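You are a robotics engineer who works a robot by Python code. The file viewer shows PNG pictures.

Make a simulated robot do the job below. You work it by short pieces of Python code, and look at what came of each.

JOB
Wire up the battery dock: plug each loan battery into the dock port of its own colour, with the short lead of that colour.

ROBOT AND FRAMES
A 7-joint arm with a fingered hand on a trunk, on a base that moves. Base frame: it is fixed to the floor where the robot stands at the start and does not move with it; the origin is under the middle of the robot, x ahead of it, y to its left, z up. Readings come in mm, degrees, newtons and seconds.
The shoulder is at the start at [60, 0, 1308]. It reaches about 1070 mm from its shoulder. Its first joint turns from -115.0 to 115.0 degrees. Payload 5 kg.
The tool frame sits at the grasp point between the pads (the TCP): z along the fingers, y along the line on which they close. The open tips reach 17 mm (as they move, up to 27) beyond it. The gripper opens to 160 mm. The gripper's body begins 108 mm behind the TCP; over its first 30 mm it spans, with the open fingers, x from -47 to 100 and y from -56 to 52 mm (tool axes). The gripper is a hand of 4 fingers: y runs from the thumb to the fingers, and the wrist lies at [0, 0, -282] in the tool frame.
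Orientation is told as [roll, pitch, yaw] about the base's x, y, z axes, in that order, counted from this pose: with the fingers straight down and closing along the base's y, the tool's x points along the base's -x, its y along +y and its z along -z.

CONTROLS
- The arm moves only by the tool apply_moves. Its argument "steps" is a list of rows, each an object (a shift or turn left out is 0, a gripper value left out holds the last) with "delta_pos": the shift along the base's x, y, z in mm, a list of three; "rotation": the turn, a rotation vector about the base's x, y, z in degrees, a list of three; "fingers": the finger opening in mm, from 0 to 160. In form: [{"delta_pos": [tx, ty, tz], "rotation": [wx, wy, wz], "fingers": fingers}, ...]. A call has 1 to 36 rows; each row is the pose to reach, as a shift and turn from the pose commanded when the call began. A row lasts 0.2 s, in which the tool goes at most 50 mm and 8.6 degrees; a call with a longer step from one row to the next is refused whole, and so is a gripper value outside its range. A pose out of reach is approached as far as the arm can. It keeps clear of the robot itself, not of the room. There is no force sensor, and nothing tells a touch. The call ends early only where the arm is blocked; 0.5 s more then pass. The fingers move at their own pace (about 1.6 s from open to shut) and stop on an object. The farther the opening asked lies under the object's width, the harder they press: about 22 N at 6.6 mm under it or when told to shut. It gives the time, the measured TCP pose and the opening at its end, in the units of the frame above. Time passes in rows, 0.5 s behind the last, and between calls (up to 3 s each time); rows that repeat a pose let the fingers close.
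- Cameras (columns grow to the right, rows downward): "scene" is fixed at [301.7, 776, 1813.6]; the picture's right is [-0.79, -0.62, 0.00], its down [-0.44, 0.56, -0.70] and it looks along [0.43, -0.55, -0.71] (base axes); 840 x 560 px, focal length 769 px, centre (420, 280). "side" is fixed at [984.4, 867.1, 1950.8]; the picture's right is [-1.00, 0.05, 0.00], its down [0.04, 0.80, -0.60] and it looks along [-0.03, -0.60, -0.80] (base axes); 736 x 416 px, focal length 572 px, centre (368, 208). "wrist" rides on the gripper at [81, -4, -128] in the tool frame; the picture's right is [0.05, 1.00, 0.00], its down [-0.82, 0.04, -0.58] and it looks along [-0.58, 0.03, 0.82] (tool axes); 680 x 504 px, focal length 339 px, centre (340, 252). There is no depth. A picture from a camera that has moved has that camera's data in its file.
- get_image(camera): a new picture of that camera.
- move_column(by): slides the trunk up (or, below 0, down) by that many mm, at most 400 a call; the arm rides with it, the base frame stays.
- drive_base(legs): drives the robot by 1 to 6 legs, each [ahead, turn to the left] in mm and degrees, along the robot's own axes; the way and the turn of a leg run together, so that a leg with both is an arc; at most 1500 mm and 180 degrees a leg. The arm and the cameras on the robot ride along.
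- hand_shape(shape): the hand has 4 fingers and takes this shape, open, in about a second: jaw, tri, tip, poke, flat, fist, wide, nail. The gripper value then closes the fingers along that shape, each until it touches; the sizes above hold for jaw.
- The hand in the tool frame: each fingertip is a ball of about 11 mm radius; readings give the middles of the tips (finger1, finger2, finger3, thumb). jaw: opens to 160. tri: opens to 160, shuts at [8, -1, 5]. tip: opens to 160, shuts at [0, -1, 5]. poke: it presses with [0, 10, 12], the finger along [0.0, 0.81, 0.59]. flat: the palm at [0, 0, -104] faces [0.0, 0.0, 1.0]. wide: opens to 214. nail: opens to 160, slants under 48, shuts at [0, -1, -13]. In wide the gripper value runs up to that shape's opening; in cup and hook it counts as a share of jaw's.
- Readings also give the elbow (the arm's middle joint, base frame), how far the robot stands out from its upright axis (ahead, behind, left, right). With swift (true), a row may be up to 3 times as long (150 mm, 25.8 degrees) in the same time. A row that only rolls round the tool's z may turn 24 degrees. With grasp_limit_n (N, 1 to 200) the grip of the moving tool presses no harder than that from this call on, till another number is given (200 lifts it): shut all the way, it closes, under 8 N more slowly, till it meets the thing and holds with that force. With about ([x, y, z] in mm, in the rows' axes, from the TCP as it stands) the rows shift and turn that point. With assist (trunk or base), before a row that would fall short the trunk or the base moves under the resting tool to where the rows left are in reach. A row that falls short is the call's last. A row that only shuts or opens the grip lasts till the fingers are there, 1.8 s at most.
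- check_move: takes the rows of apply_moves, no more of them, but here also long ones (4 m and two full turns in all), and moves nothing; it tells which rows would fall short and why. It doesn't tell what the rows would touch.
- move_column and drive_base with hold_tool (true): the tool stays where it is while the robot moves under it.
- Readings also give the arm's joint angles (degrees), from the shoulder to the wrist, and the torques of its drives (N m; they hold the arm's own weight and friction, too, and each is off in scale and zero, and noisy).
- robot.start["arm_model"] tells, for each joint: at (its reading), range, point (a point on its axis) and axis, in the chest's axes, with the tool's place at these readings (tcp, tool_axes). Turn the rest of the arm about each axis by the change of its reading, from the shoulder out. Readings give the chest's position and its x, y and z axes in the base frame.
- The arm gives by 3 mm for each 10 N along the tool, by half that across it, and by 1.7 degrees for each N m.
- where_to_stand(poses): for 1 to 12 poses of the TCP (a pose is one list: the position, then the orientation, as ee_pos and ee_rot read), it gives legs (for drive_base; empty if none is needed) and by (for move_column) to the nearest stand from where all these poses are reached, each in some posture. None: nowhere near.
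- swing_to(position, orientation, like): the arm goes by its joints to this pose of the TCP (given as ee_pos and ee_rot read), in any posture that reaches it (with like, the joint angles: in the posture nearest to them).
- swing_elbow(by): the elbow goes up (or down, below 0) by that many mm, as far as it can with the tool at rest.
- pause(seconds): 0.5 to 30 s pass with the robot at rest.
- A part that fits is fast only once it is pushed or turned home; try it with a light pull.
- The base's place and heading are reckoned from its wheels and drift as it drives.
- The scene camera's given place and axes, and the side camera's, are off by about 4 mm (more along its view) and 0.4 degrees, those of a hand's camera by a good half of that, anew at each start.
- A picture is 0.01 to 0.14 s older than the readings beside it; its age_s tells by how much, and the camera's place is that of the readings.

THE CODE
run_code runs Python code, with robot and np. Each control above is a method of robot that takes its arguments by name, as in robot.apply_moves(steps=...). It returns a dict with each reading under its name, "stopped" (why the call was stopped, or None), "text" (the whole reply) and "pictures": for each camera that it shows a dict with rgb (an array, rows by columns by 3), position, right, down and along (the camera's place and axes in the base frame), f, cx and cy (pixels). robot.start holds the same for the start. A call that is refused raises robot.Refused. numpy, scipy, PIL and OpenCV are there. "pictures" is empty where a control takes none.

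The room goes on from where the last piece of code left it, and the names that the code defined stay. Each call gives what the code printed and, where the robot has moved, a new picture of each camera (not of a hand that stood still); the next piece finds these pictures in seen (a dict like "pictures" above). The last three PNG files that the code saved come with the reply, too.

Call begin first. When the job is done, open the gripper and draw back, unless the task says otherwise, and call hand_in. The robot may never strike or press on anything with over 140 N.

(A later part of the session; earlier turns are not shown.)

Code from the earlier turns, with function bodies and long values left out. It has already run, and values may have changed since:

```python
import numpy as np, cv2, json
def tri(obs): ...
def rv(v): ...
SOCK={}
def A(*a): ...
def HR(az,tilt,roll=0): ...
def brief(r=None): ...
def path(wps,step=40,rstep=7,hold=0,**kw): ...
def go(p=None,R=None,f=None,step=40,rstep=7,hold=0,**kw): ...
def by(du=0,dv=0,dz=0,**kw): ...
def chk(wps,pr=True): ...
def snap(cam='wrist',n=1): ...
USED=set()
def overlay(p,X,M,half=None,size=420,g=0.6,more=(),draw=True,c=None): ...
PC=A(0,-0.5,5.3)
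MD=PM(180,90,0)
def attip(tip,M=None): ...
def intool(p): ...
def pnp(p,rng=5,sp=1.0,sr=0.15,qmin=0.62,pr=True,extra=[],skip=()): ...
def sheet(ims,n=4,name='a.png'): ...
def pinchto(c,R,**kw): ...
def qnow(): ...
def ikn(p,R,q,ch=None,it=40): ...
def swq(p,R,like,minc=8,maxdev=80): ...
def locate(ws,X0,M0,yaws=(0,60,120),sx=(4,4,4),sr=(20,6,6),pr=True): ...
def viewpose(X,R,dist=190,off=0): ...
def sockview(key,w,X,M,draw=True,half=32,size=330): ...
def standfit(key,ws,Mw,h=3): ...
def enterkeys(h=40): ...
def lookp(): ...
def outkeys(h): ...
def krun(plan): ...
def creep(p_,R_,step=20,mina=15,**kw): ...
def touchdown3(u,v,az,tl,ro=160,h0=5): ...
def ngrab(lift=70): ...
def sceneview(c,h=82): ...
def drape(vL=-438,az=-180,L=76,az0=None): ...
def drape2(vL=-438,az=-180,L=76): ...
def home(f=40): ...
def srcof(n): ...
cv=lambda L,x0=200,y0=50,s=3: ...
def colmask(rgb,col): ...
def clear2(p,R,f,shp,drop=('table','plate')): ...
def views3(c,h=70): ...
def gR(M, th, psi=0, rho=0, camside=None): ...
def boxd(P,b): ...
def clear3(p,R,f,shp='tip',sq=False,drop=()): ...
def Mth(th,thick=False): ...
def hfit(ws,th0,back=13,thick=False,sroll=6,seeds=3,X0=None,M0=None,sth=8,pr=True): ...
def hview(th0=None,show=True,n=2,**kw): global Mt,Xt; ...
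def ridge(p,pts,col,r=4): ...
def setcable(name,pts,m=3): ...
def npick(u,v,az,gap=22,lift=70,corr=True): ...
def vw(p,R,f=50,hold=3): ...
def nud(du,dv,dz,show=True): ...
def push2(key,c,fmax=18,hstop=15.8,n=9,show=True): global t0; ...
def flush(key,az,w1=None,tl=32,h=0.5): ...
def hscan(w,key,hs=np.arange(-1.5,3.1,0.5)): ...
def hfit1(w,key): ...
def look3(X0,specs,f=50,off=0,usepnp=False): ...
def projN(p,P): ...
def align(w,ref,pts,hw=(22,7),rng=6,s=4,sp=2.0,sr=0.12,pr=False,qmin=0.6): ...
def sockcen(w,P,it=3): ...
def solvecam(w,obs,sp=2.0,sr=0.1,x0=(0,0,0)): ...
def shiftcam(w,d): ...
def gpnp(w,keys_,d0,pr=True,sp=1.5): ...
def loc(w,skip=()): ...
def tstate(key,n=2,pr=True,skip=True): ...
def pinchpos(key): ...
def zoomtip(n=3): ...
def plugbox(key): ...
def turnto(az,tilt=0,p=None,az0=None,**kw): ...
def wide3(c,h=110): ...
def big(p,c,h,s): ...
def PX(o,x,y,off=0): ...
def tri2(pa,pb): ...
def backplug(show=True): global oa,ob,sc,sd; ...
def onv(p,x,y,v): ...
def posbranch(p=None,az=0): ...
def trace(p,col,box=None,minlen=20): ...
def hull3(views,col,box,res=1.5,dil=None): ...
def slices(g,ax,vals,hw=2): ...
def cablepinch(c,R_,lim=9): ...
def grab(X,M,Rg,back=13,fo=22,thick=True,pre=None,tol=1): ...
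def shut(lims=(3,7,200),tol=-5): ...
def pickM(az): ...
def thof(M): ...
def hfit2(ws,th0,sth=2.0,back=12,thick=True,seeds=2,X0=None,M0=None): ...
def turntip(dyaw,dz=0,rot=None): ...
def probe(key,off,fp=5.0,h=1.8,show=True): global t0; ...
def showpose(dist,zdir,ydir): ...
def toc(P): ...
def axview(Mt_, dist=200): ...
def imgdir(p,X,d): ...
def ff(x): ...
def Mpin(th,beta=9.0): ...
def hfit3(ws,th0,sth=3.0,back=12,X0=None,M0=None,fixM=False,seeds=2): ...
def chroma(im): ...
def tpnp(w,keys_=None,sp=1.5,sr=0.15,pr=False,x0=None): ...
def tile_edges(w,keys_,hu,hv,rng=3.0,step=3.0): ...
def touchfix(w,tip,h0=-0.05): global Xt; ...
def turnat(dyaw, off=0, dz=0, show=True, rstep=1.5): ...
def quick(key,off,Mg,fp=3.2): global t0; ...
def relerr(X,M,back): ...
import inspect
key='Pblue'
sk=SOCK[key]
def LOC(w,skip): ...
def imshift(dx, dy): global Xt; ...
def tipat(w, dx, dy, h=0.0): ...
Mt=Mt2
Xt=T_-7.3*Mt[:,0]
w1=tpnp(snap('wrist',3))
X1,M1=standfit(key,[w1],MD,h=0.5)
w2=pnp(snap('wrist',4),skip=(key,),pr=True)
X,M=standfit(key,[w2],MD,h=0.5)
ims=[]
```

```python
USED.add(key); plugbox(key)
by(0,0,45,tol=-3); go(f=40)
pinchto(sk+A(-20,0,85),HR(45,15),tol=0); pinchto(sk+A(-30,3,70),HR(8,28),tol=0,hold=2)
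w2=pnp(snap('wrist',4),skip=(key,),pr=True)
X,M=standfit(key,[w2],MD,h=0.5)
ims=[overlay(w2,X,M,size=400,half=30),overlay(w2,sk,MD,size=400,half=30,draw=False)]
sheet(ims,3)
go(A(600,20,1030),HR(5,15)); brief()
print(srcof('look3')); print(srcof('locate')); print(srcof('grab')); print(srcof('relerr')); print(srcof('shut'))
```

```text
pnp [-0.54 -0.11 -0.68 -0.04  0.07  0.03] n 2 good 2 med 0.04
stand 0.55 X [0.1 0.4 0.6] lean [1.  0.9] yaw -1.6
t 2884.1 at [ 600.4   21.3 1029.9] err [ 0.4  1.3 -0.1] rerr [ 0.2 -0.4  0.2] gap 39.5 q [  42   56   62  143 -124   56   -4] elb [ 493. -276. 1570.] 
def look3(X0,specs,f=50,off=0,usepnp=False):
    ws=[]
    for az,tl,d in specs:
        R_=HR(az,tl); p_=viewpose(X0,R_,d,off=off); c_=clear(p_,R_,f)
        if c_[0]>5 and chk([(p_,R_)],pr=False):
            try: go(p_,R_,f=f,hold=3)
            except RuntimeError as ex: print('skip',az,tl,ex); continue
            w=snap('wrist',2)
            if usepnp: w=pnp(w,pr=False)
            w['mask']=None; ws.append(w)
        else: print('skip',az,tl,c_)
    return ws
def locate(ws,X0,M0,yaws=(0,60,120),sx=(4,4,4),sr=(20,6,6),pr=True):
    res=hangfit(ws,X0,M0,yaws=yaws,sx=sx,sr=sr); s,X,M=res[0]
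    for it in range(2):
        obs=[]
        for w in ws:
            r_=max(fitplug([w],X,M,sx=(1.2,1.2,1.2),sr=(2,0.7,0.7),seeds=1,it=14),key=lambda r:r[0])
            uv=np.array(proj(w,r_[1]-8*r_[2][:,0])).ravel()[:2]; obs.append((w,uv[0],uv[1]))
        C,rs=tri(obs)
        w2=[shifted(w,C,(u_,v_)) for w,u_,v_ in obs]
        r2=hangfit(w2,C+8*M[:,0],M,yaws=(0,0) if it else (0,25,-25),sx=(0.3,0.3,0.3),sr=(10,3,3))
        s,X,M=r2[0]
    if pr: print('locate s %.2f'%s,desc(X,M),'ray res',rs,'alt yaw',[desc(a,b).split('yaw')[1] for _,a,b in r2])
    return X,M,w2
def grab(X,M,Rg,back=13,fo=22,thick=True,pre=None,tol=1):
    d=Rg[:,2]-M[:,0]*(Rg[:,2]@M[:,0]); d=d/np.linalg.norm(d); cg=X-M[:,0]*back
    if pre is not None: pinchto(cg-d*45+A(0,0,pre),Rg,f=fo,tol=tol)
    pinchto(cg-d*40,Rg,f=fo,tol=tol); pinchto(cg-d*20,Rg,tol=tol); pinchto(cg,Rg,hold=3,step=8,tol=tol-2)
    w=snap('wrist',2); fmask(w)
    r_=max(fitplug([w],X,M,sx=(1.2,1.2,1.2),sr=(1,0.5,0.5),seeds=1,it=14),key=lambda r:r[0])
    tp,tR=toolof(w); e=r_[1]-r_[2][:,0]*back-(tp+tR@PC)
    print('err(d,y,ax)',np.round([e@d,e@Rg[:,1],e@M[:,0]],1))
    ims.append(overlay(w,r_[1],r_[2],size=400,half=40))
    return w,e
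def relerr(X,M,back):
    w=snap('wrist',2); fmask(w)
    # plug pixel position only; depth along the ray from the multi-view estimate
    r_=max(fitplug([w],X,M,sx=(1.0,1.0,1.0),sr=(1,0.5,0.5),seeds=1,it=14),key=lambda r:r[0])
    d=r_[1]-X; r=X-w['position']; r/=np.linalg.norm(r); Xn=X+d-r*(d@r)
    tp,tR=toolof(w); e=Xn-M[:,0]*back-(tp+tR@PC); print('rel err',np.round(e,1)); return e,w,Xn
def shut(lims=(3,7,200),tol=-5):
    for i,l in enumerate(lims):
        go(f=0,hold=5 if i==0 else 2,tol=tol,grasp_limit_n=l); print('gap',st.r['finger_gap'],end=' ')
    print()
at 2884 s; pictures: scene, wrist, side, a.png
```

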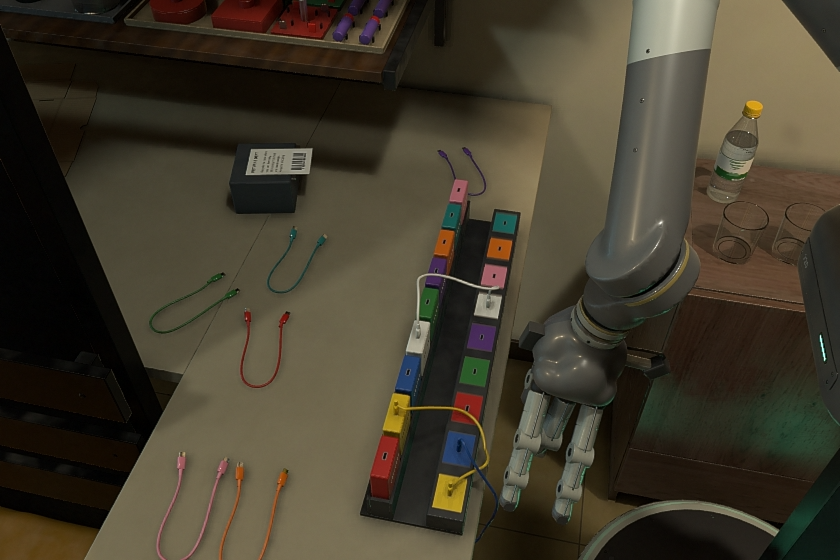

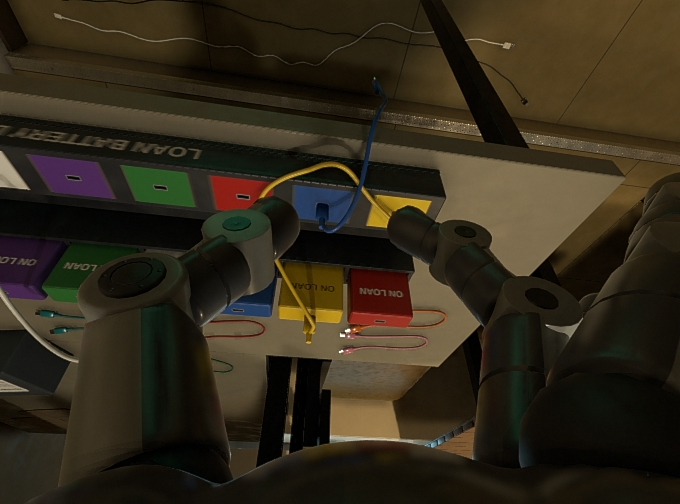

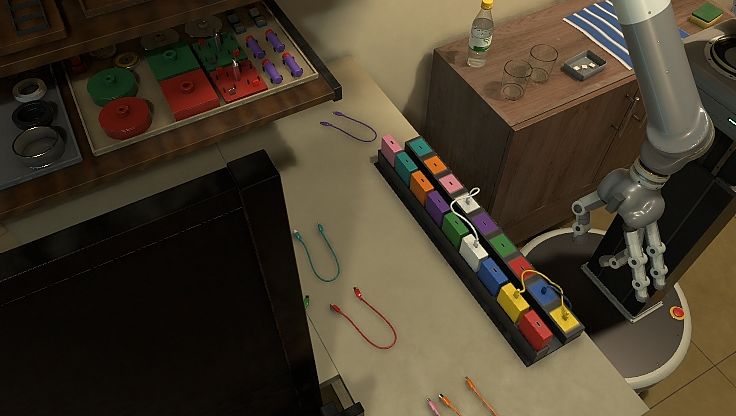

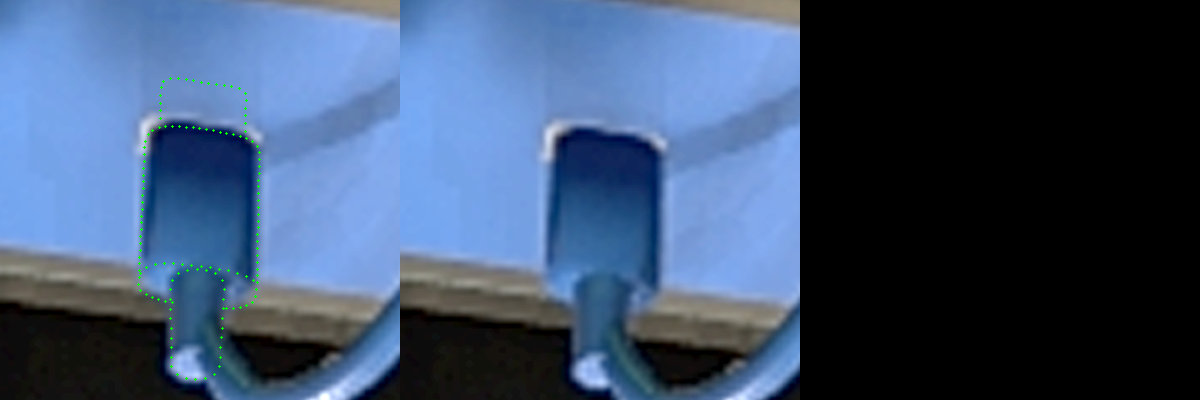

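```python
LOC=None; key='Bblue'; sk=SOCK[key]
wa=snap('wrist',3)
go(A(575,20,980),HR(0,12)); posbranch(A(600,10,1050)); brief()
go(A(570,20,950),HR(0,12),hold=2); wb=snap('wrist',3); brief()
print(onv(wa,377,85,40),onv(wa,377,85,60))
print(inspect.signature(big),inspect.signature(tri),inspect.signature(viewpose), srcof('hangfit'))
ims=[big(wa,(377,100),50,5),]
sheet(ims,3)
```

```text
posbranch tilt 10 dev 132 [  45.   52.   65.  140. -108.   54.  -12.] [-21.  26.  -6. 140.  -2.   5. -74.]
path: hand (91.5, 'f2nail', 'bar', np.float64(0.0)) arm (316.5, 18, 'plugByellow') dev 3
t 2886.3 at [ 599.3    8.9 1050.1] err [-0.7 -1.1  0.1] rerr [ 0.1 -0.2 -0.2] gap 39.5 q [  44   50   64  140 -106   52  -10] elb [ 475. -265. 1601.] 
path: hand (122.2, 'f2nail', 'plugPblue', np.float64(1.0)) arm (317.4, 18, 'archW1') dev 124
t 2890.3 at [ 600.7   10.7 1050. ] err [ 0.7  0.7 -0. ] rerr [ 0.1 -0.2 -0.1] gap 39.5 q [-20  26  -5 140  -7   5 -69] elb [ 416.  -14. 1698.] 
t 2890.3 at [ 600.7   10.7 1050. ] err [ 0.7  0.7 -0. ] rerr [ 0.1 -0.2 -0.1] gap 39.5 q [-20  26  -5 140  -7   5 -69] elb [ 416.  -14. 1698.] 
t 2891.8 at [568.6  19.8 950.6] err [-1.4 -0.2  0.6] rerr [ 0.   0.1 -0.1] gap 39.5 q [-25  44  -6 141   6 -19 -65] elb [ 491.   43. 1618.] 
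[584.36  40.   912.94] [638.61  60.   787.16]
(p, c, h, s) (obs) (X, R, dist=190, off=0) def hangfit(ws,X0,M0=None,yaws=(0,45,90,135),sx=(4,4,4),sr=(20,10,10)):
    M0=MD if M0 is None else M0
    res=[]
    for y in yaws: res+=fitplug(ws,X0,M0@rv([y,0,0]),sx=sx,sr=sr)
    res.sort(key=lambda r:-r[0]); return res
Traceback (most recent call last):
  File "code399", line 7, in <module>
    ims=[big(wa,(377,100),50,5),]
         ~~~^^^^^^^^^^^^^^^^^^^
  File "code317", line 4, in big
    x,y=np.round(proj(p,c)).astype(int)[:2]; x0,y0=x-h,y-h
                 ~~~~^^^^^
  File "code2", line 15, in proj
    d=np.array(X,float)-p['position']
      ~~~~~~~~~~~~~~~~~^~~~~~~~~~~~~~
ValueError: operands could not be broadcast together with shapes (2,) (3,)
at 2892 s; pictures: scene, wrist, side
```

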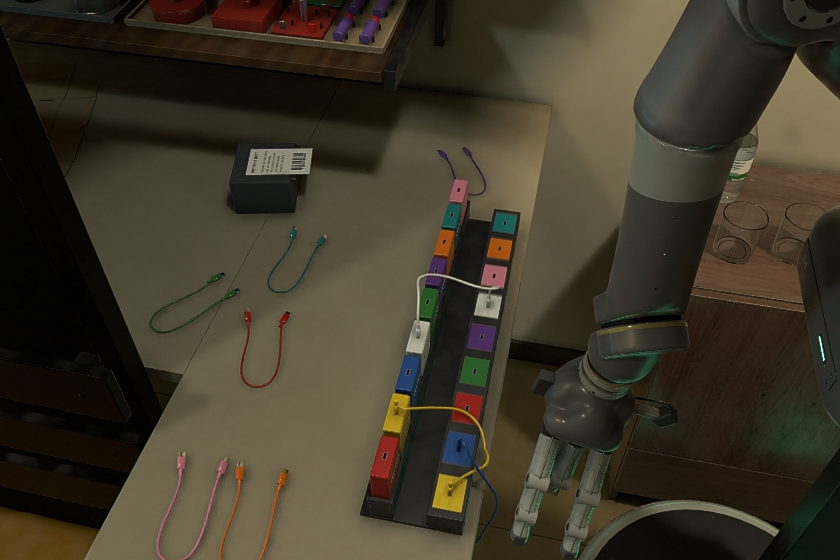

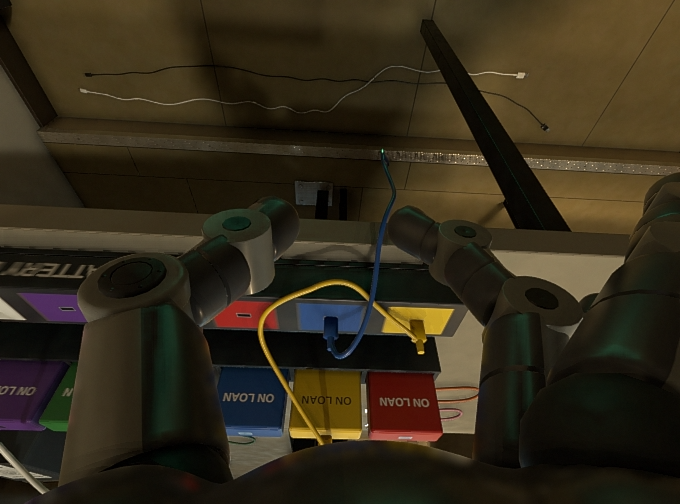

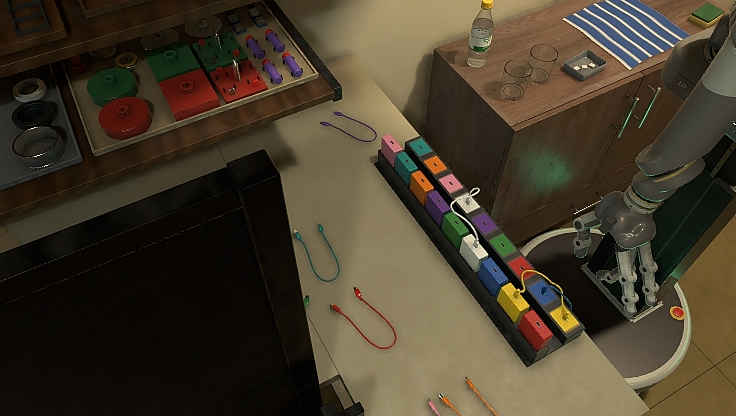

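```python
C,rs=tri([(wa,377,85),(wb,384,157)]); print(C,rs)
swq(A(560,40,830),HR(0,35),[-22,65,0,132,0,-55,-70],maxdev=120)
w=snap('wrist',3)
ims=[big(w,C,50,5)]
sheet(ims,3)
```

```text
[666.51  69.74 722.43] [0.54, 0.54]
path: hand (37.8, 'f3', 'table', np.float64(0.62)) arm (242.7, 18, 'bar') dev 22
t 2894.4 at [560.1  40.5 829.3] err [ 0.1  0.5 -0.7] rerr [ 0.1 -0.  -0.2] gap 39.5 q [-27  78   5 135  44 -79 -56] elb [ 570.   98. 1414.] 
Traceback (most recent call last):
  File "code400", line 5, in <module>
    sheet(ims,3)
    ~~~~~^^^^^^^
  File "code64", line 7, in sheet
    ims=list(ims)+[ims[0]*0]*((-len(ims))%n); save(np.vstack([np.hstack(ims[i:i+n]) for i in range(0,len(ims),n)]),name)
                                                              ~~~~~~~~~^^^^^^^^^^^^
ValueError: setting an array element with a sequence. The requested array has an inhomogeneous shape after 1 dimensions. The detected shape was (2,) + inhomogeneous part.
at 2894 s; pictures: scene, wrist, side
```

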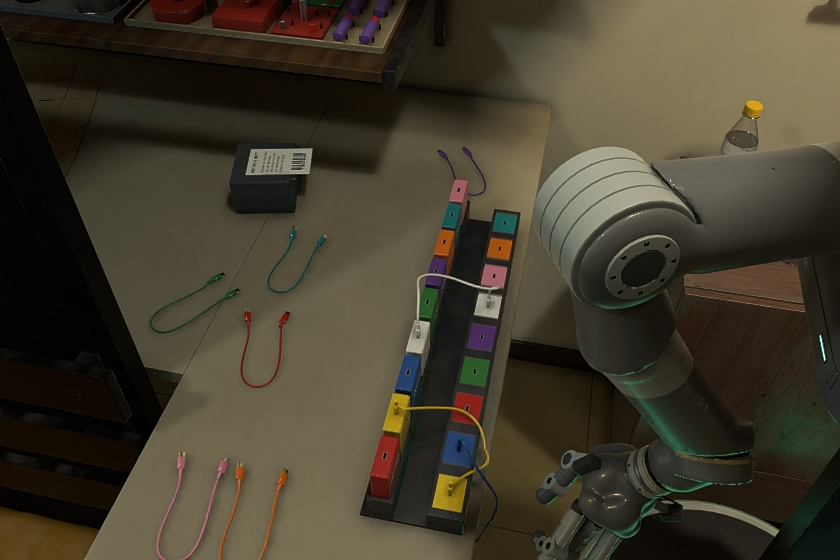

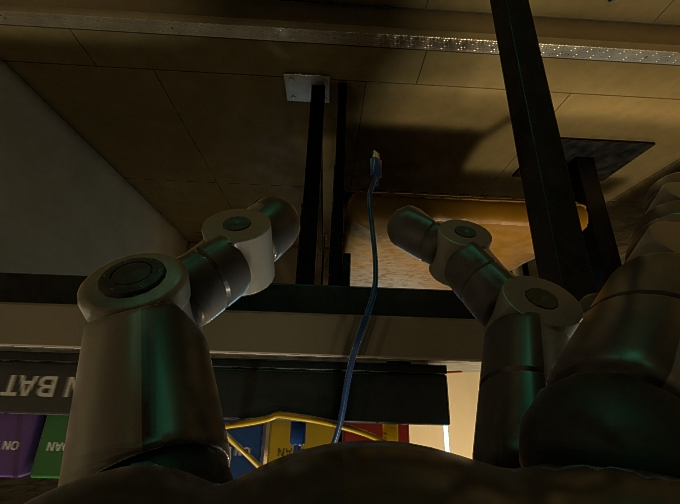

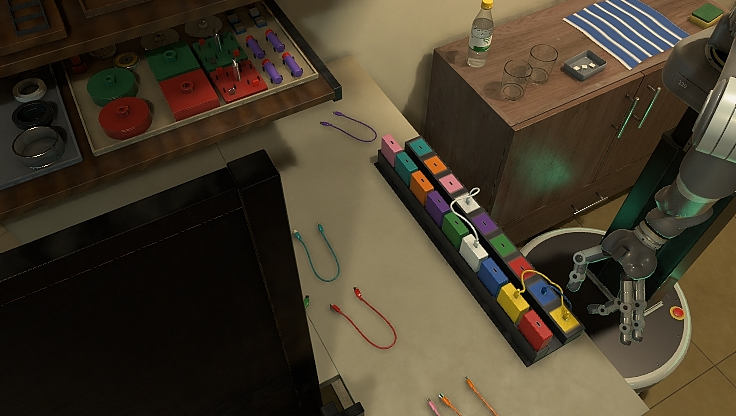

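```python
C,rs=tri([(wa,377,85),(wb,384,157),(w,376,167)]); print(C,rs)
ws=look3(C,[(0,42,215),(25,42,215),(-25,42,215),(-45,40,215)],f=50)
brief()
X,M,w2=locate(ws,C-A(0,0,8),MD)
ims=[overlay(w_,X,M,size=330,half=25) for w_ in w2]+[overlay(w_,X,M,size=330,half=25,draw=False) for w_ in w2]
sheet(ims,len(w2))
```

```text
[667.58  69.86 720.29] [0.78, 0.36, 0.46]
skip -45 40 (-6.4, 'f3', 'apron')
t 2899.7 at [611.7  95.5 741.7] err [-0.9  1.2  0.7] rerr [ 0.  -0.2  0. ] gap 49.0 q [-31  90  14 106  75 -74 -62] elb [ 550.  129. 1329.] 
locate s 0.64 X [671.3  70.9 710.9] lean [2.8 0.4] yaw -48.5 ray res [0.82, 0.35, 0.5] alt yaw [' -48.5', ' -48.5']
at 2900 s; pictures: scene, wrist, side, a.png
```

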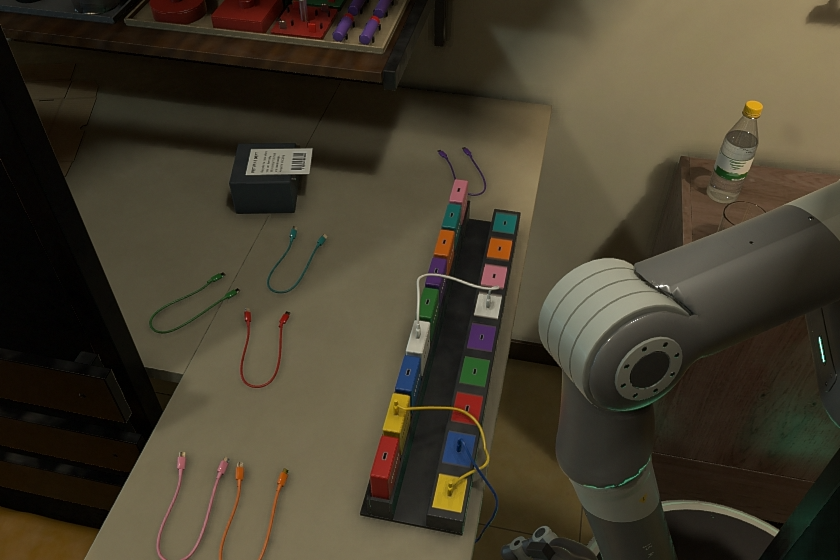

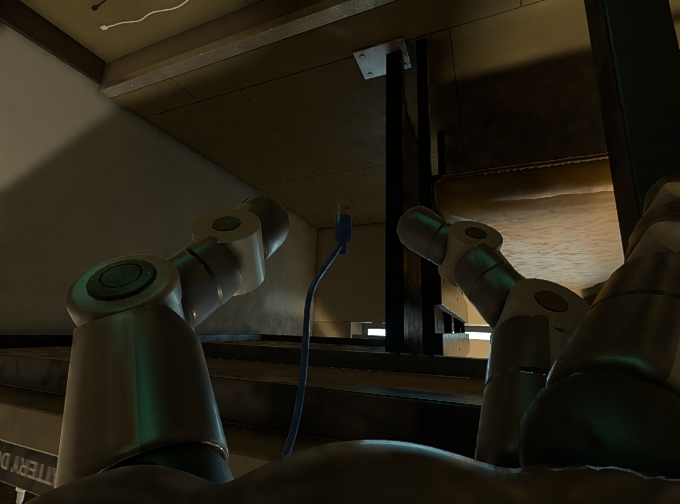

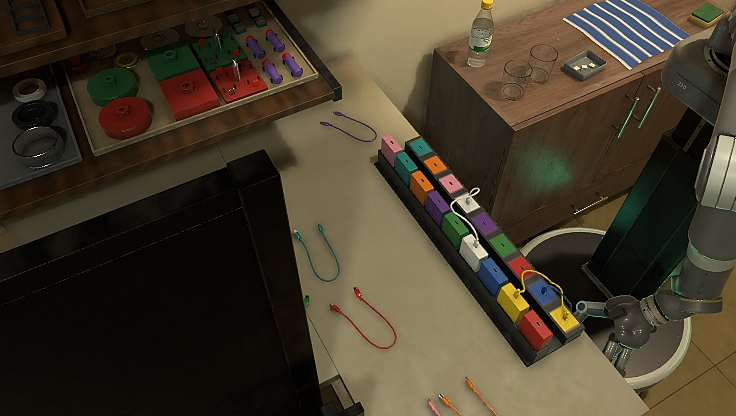

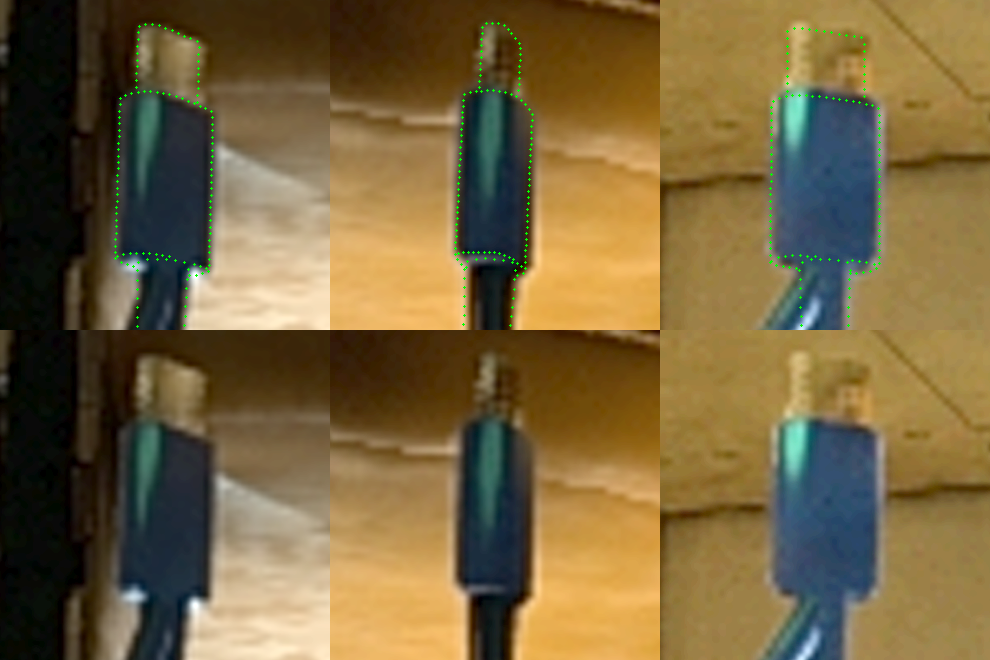

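```python
back=15.3; cg=X-M[:,0]*back
for az in (25,33,41):
    for tl in (30,35,40,45):
        Rg=HR(az,tl); p_=cg-Rg@PC
        q,e=ikn(p_,Rg,qnow())
        print(az,tl,clear3(p_,Rg,22),clear3(p_,Rg,0,sq=True),np.round(q),round(e,3))
for tl in (30,35,40,45):
    M_=Mpin(tl,7.5); X_=PC+M_[:,0]*15.3
    Xs,Ms=Xt,Mt; Xt,Mt=X_,M_
    MB=pickM(-90)
    for ln in (0,3,-3):
        p_,R_=attip(sk+A(0,0,-5),rv([0,ln,0])@MB); print(tl,ln,clear3(p_,R_,0,sq=True),clear3(p_,R_,0,sq=True,drop=('bats',)),np.round(R_[:,1],2))
    Xt,Mt=Xs,Ms
```

```text
25 30 (-18.7, 'body', 'table') (-18.7, 'body', 'table') [-17.  84.  -1. 111.   7. -52. -77.] 0.0
25 35 (-8.5, 'body', 'table') (-8.5, 'body', 'table') [-20.  87.  -4. 111.  10. -62. -70.] 0.0
25 40 (1.1, 'body', 'table') (1.1, 'body', 'table') [-23.  90.  -6. 111.  14. -72. -64.] 0.0
25 45 (11.0, 'body', 'table') (11.0, 'body', 'table') [-26.  94.  -8. 110.  19. -82. -58.] 0.0
33 30 (-25.0, 'body', 'table') (-25.0, 'body', 'table') [-17.  84.  -4. 110.  -2. -52. -77.] 0.0
33 35 (-15.6, 'body', 'table') (-15.6, 'body', 'table') [-21.  87.  -7. 110.   1. -63. -70.] 0.0
33 40 (-6.6, 'body', 'table') (-6.6, 'body', 'table') [-23.  91. -10. 110.   5. -73. -63.] 0.0
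33 45 (2.7, 'body', 'table') (2.7, 'body', 'table') [-26.  94. -12. 109.  11. -83. -57.] 0.0
41 30 (-31.9, 'body', 'table') (-31.9, 'body', 'table') [-18.  84.  -7. 109. -12. -52. -75.] 0.0
41 35 (-23.5, 'body', 'table') (-23.5, 'body', 'table') [-21.  88. -10. 109.  -8. -64. -68.] 0.0
41 40 (-15.5, 'body', 'table') (-15.5, 'body', 'table') [-24.  91. -13. 109.  -3. -74. -62.] 0.0
41 45 (-6.6, 'body', 'table') (-6.6, 'body', 'table') [-26.  95. -15. 108.   3. -84. -57.] 0.0
30 0 (-0.4, 'thnail', 'bats') (42.5, 'thnail', 'holder') [0.99 0.07 0.11]
30 3 (0.1, 'thnail', 'bats') (43.1, 'thnail', 'holder') [1.   0.07 0.06]
30 -3 (-0.3, 'thnail', 'bats') (41.8, 'thnail', 'holder') [0.98 0.07 0.16]
35 0 (-0.0, 'thnail', 'bats') (42.9, 'thnail', 'holder') [0.99 0.07 0.11]
35 3 (0.5, 'thnail', 'bats') (43.5, 'thnail', 'holder') [1.   0.07 0.05]
35 -3 (-0.3, 'thnail', 'bats') (42.3, 'thnail', 'holder') [0.98 0.07 0.16]
40 0 (0.5, 'thnail', 'bats') (42.4, 'th', 'plugByellow') [0.99 0.08 0.1 ]
40 3 (1.1, 'thnail', 'bats') (42.0, 'th', 'plugByellow') [1.   0.08 0.05]
40 -3 (0.1, 'thnail', 'bats') (42.8, 'thnail', 'holder') [0.98 0.08 0.15]
45 0 (1.2, 'thnail', 'bats') (40.9, 'th', 'plugByellow') [0.99 0.09 0.09]
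45 3 (1.7, 'thnail', 'bats') (40.4, 'th', 'plugByellow') [0.99 0.09 0.04]
45 -3 (0.7, 'thnail', 'bats') (41.4, 'th', 'plugByellow') [0.99 0.09 0.14]
at 2900 s; pictures: none, as the robot has not moved
```

```python
ims=[]
Rg=HR(25,46)
go(viewpose(C,HR(0,44),215),HR(0,44),f=40)
w,e=grab(X,M,Rg,back=15.3,fo=24)
e,w,Xn=relerr(X,M,15.5); brief()
sheet(ims,2)
```

```text
err(d,y,ax) [-0.4 -1.   0.4]
rel err [ 1.7 -0.8 -0.7]
t 2904.2 at [668.6  70.8 730.3] err [0.2 1.  0.4] rerr [-0.1 -0.3 -0.1] gap 23.5 q [-31  95 -11 110  22 -84 -52] elb [ 555.  114. 1293.]
at 2904 s; pictures: scene, wrist, side, a.png
```

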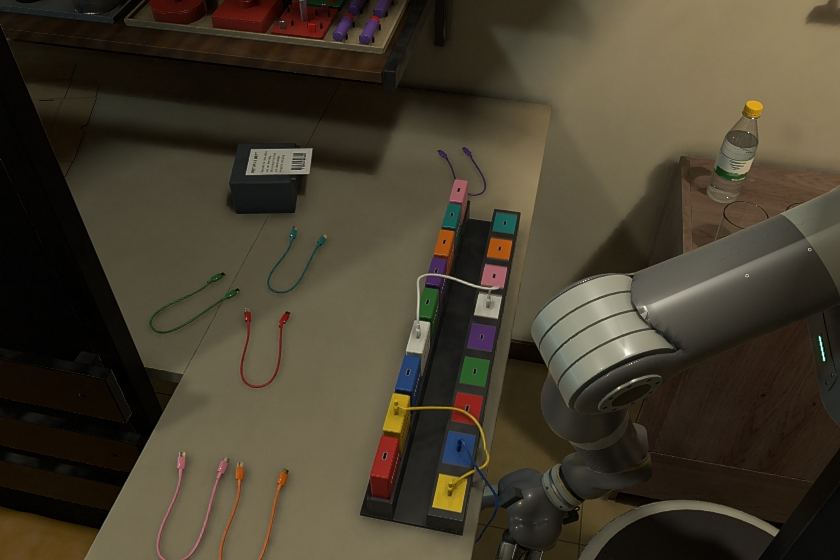

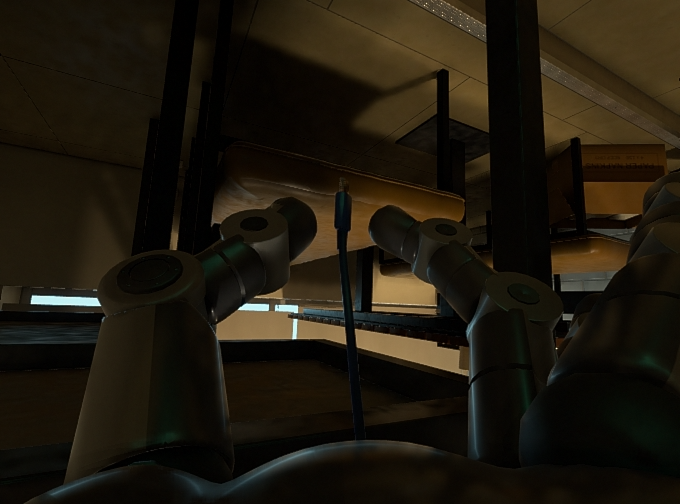

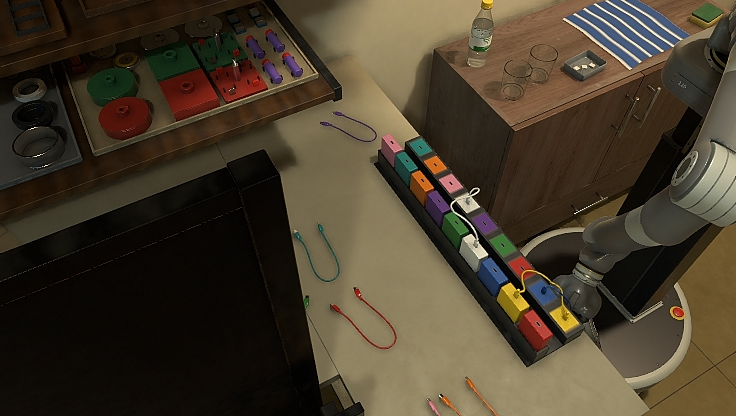

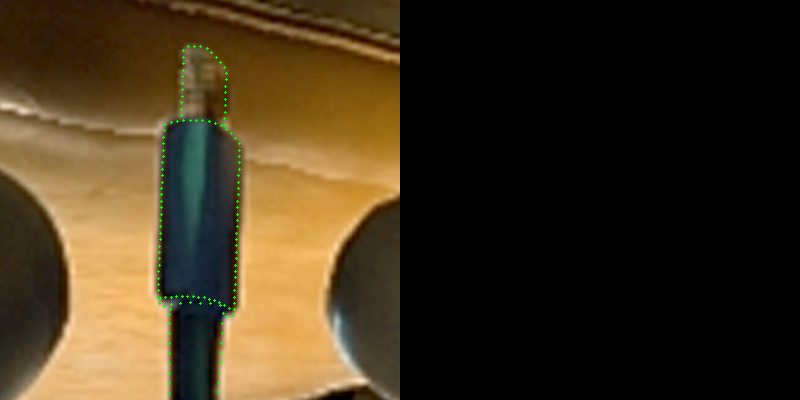

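```python
by(0.8,-0.7,-0.6,hold=2,tol=-2)
e,w,Xn=relerr(X,M,15.5)
shut()
w=snap('wrist',4)
Xt,Mt=hfit3([w],44,back=15.3,sth=3,seeds=3)
ims=[overlay(intool(w),Xt,Mt,size=450,half=40),overlay(intool(w),Xt,Mt,size=450,half=40,draw=False)]
sheet(ims,2)
```

```text
rel err [ 0.3 -0.1  0.5]
gap 1.2 gap 1.4 gap 1.3 
  hfit 0.481 th 46.0 side -2.9 roll -7.0 pinch in plug [-16.   -0.2   0. ] tip [16.2 -1.9 21.1]
at 2909 s; pictures: scene, wrist, side, a.png
```

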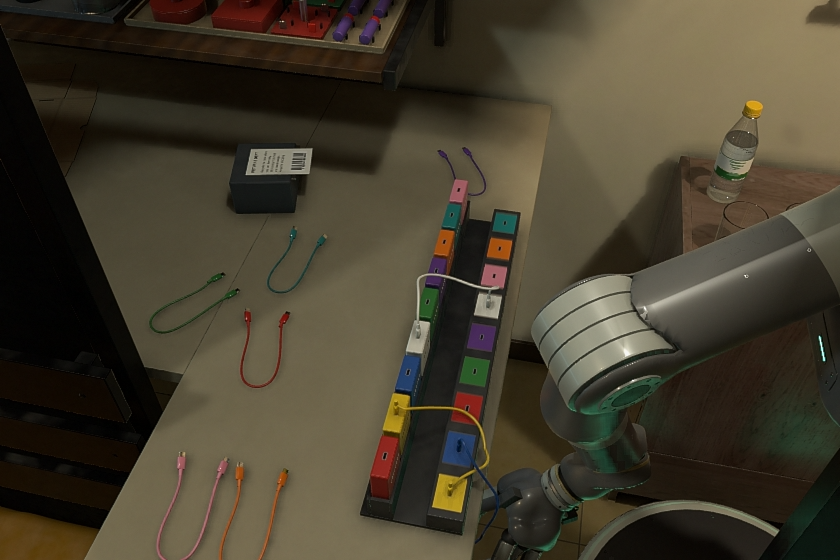

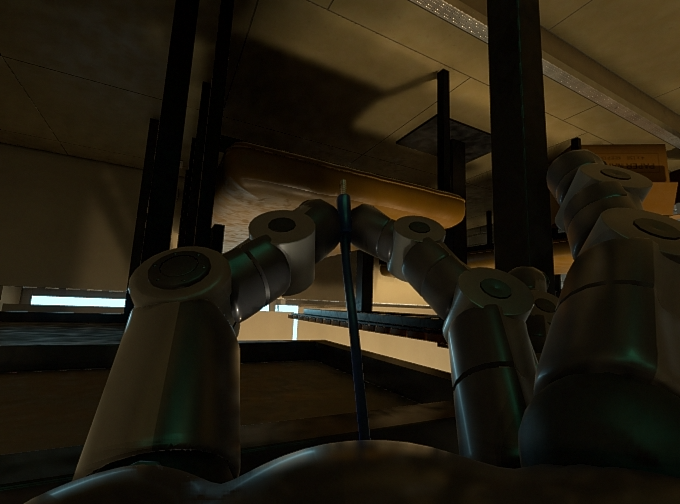

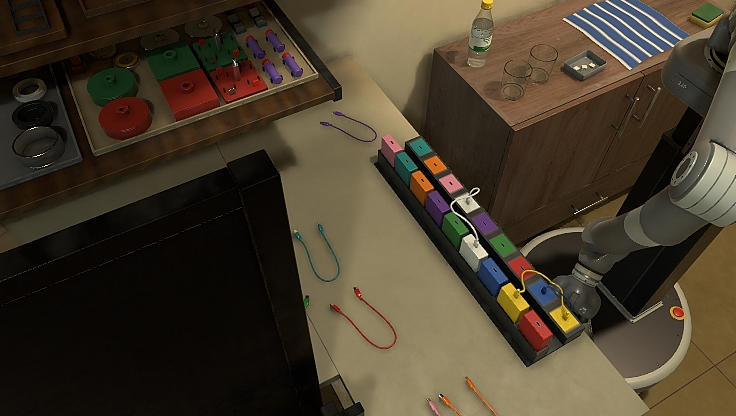

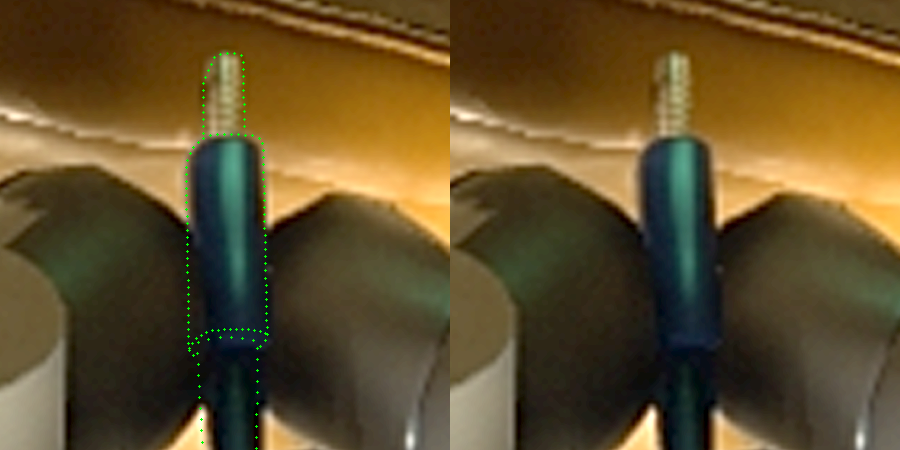

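```python
wps=[(A(640,62,745),HR(18,46)),(A(600,50,790),HR(5,44)),(A(585,35,860),HR(0,42)),(A(585,20,950),HR(-10,40)),(A(600,0,1030),HR(-30,38))]
q=qnow()
for p_,R_ in wps+[(A(640,-20,1060),HR(-60,40)),(A(690,-35,1060),HR(-90,44)),(A(772,-49,1000),HR(-86,46))]:
    q,e=ikn(p_,R_,q); print(np.round(q),round(e,3),clear3(p_,R_,0,sq=True),np.round(np.linalg.norm(p_-SOCK['Pblue']-A(0,0,25))))
print(chk(wps))
path(wps[:3]); brief()
```

```text
[-31.  94.  -7. 115.  31. -87. -52.] 0.0 (46.7, 'body', 'table') 208.0
[-30.  87.   1. 125.  45. -89. -51.] 0.0 (37.1, 'f3s', 'table') 179.0
[-29.  76.   3. 137.  48. -87. -50.] 0.0 (25.3, 'f3snail', 'table') 133.0
[-28.  58.   6. 146.  54. -74. -56.] 0.029 (51.4, 'f3snail', 'bar') 103.0
[-29.  38.   7. 146.  76. -51. -73.] 0.022 (80.4, 'f1snail', 'plugPyellow') 125.0
[-30.  37.   3. 130. 120. -51. -94.] 0.0 (60.4, 'f1snail', 'plugByellow') 132.0
[-27.  48.   1. 106. 153. -71. -97.] 0.0 (39.9, 'f1s', 'plugByellow') 129.0
[ -24.   61.   -1.   91.  149.  -71. -102.] 0.0 (2.9, 'f2nail', 'bats') 121.0
would fall short: row 5 (row 5: joint 4 at its end (1 is at the shoulder); short by 67.0 mm and 15.0 degrees; another posture of the arm reaches the last pose; with assist the robot looks for a place from which the rows are in reach)
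False
t 2910.7 at [583.2  34.9 860.4] err [-1.8 -0.1  0.4] rerr [-0.1  0.2  0.1] gap 1.3 q [-30  78   2 136  48 -86 -49] elb [ 555.  119. 1419.]
at 2911 s; pictures: scene, wrist, side
```

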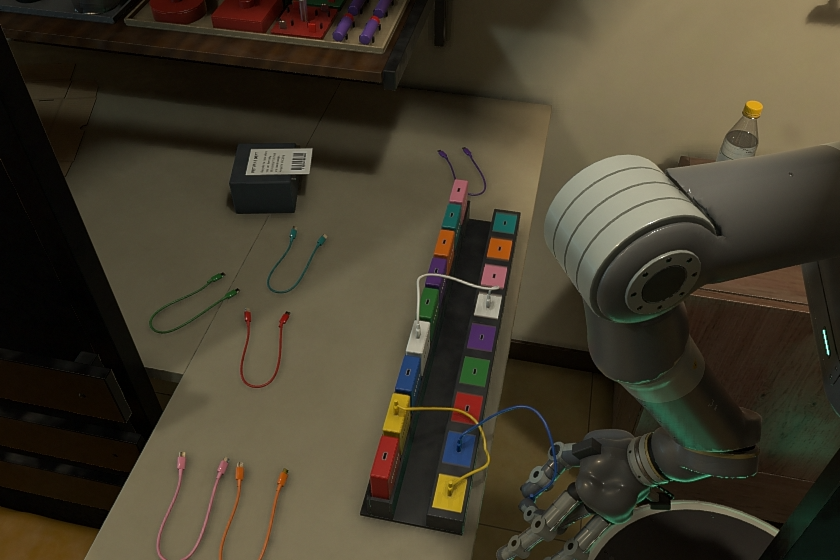

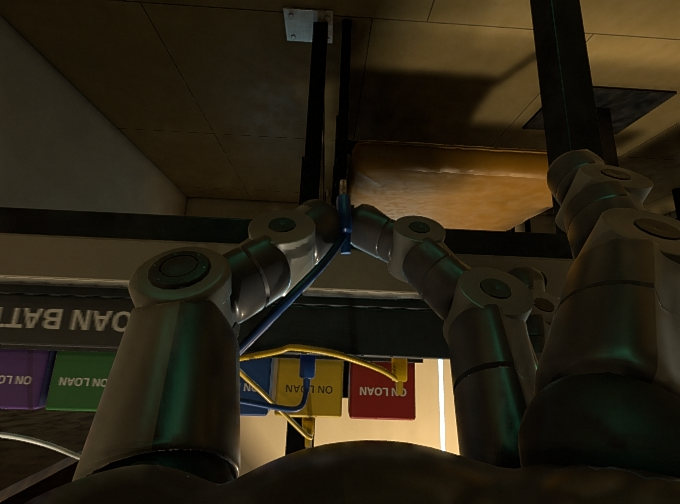

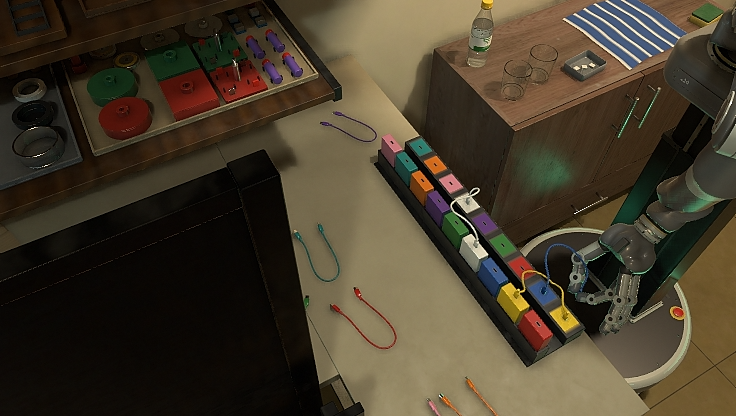

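```python
wps=[(A(585,20,910),HR(3,27)),(A(590,10,970),HR(8,14)),(A(610,0,1030),HR(8,8)),(A(630,0,1070),HR(0,3))]
print(chk(wps))
for wp in wps: go(*wp); brief()
```

```text
every row is in reach
True
t 2911.8 at [584.7  18.6 910.8] err [-0.3 -1.4  0.8] rerr [ 0.2 -0.2  0.3] gap 1.3 q [-24  59  -2 142  24 -55 -63] elb [ 546.   64. 1542.] 
t 2912.7 at [592.2  10.3 972.4] err [2.2 0.3 2.4] rerr [0.2 0.  0.1] gap 1.3 q [-19  42  -4 141   3 -19 -75] elb [ 498.   14. 1641.] 
t 2913.6 at [ 609.3   -0.5 1031.4] err [-0.7 -0.5  1.4] rerr [ 0.  -0.2  0.3] gap 1.3 q [-12  31   0 137  -7   4 -81] elb [ 456.  -30. 1688.] 
t 2914.5 at [ 629.6    0.4 1069.7] err [-0.4  0.4 -0.3] rerr [-0.  -0.1 -0.2] gap 1.3 q [-11  27   0 131  -8  22 -82] elb [ 435.  -35. 1701.]
at 2914 s; pictures: scene, wrist, side
```

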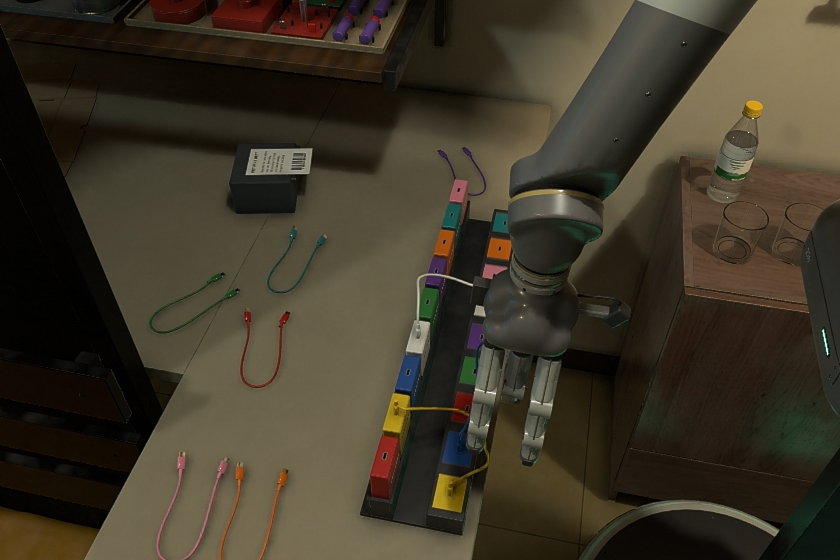

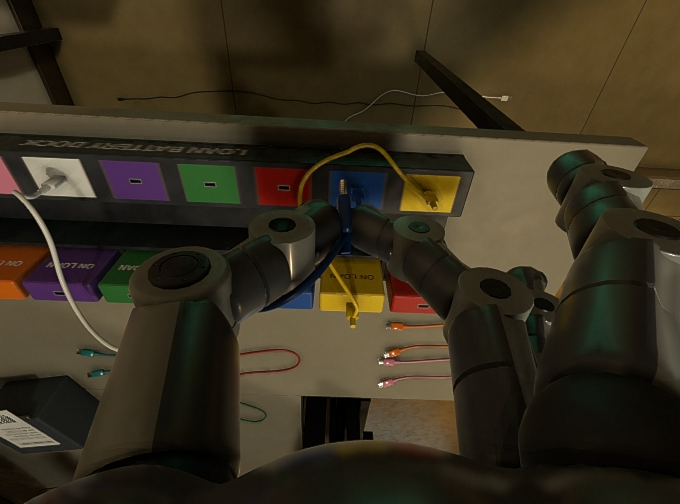

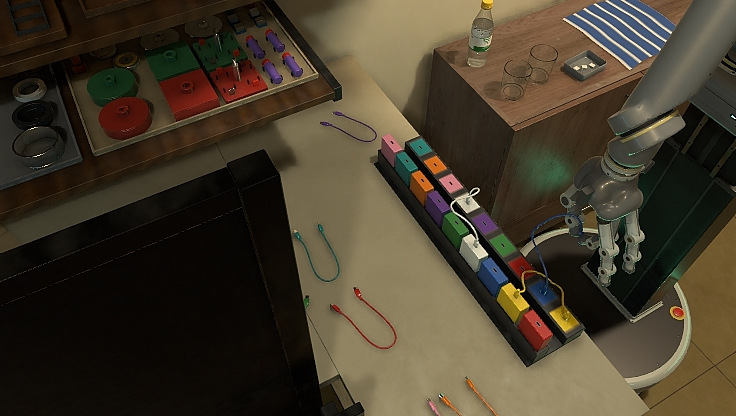

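```python
go(A(700,-10,1085),HR(-35,15),hold=2); wa=snap('wrist',4)
go(A(740,-30,1070),HR(-70,35),hold=2); wb=snap('wrist',4); brief()
go(A(765,-45,1045),HR(-86,46),hold=2); wc=snap('wrist',4); brief()
Xt,Mt=hfit3([wa,wb,wc],45,back=15.3,sth=3,seeds=4)
ims=[overlay(intool(w),Xt,Mt,size=400,half=40) for w in (wa,wb,wc)]+[overlay(intool(w),Xt,Mt,size=400,half=40,draw=False) for w in (wa,wb,wc)]
sheet(ims,3)
```

```text
t 2918.0 at [ 739.4  -30.9 1071.3] err [-0.6 -0.9  1.3] rerr [ 0.1 -0.2 -0.1] gap 1.3 q [-64  58 -51 111   3  36 -11] elb [ 400.  216. 1561.] 
t 2919.2 at [ 764.8  -45.  1044.5] err [-0.2  0.  -0.5] rerr [-0.   0.1  0.1] gap 1.3 q [-62  74 -54  94  -1  58  -2] elb [ 433.  243. 1459.] 
  hfit 0.488 th 45.9 side -4.7 roll -7.0 pinch in plug [-15.6  -0.   -0.1] tip [16.1 -2.2 20.4]
at 2919 s; pictures: scene, wrist, side, a.png
```

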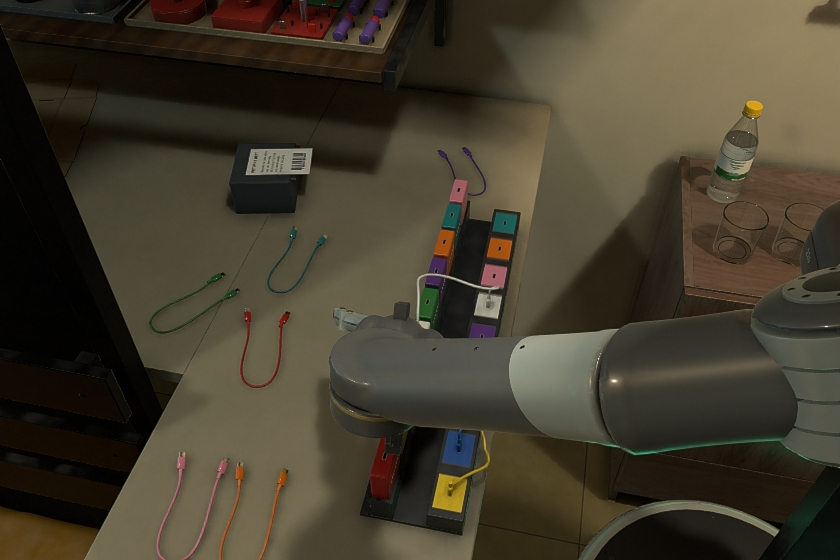

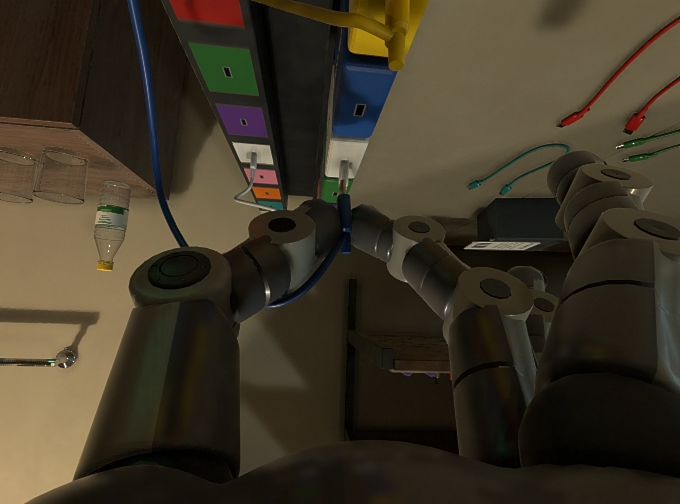

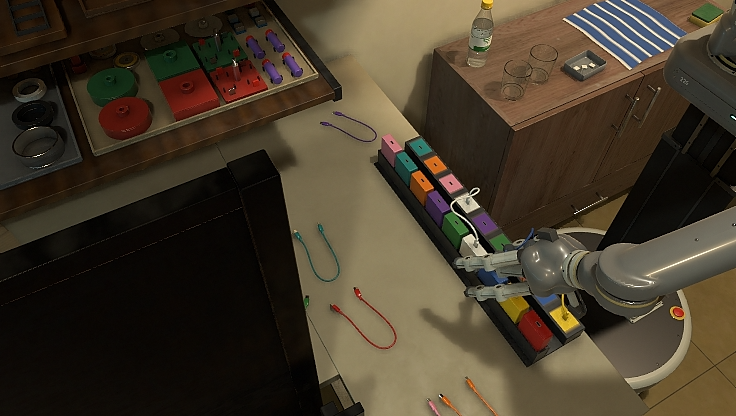

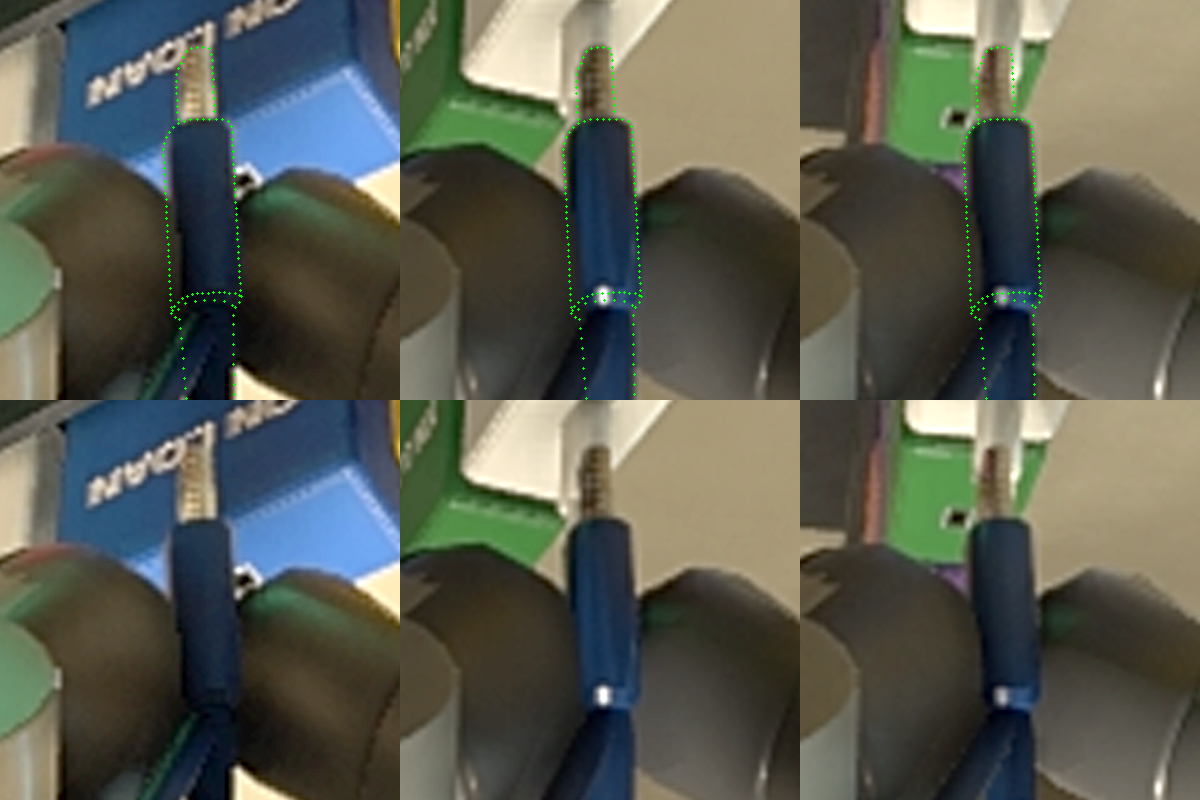

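```python
MB=pickM(-90)
for d in (0,5,7.3):
    p_,R_=attip(sk+A(0,0,-d),MB); print(d,clear3(p_,R_,0,sq=True),clear3(p_,R_,0,sq=True,drop=('bats',)),np.round(R_[:,1],2))
go(*attip(sk+A(0,0,10),MB),hold=2,tol=-2); brief()
w=snap('wrist',3); w1=pnp(w,skip=(key,),pr=True)
w,X,M,tip=tstate(key)
ims=[sockview(key,w,X,M,True,size=450),sockview(key,w,X,M,False,size=450)]
sheet(ims,2)
print(srcof('gpnp'));
```

```text
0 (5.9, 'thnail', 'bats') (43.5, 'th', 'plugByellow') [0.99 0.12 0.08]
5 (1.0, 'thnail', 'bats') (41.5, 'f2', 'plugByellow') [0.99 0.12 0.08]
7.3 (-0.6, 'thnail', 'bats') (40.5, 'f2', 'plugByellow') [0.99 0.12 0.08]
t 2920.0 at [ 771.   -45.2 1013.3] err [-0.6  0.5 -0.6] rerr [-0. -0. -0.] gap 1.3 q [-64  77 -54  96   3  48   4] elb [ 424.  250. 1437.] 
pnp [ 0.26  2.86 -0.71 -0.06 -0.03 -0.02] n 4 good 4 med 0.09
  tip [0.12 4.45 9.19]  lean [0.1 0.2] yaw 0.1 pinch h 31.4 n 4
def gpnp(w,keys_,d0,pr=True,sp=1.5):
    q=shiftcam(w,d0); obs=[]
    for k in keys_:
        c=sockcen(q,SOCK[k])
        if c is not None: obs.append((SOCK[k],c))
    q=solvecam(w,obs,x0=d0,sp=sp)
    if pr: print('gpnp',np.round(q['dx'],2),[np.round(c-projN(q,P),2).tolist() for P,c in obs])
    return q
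at 2920 s; pictures: scene, wrist, side, a.png
```

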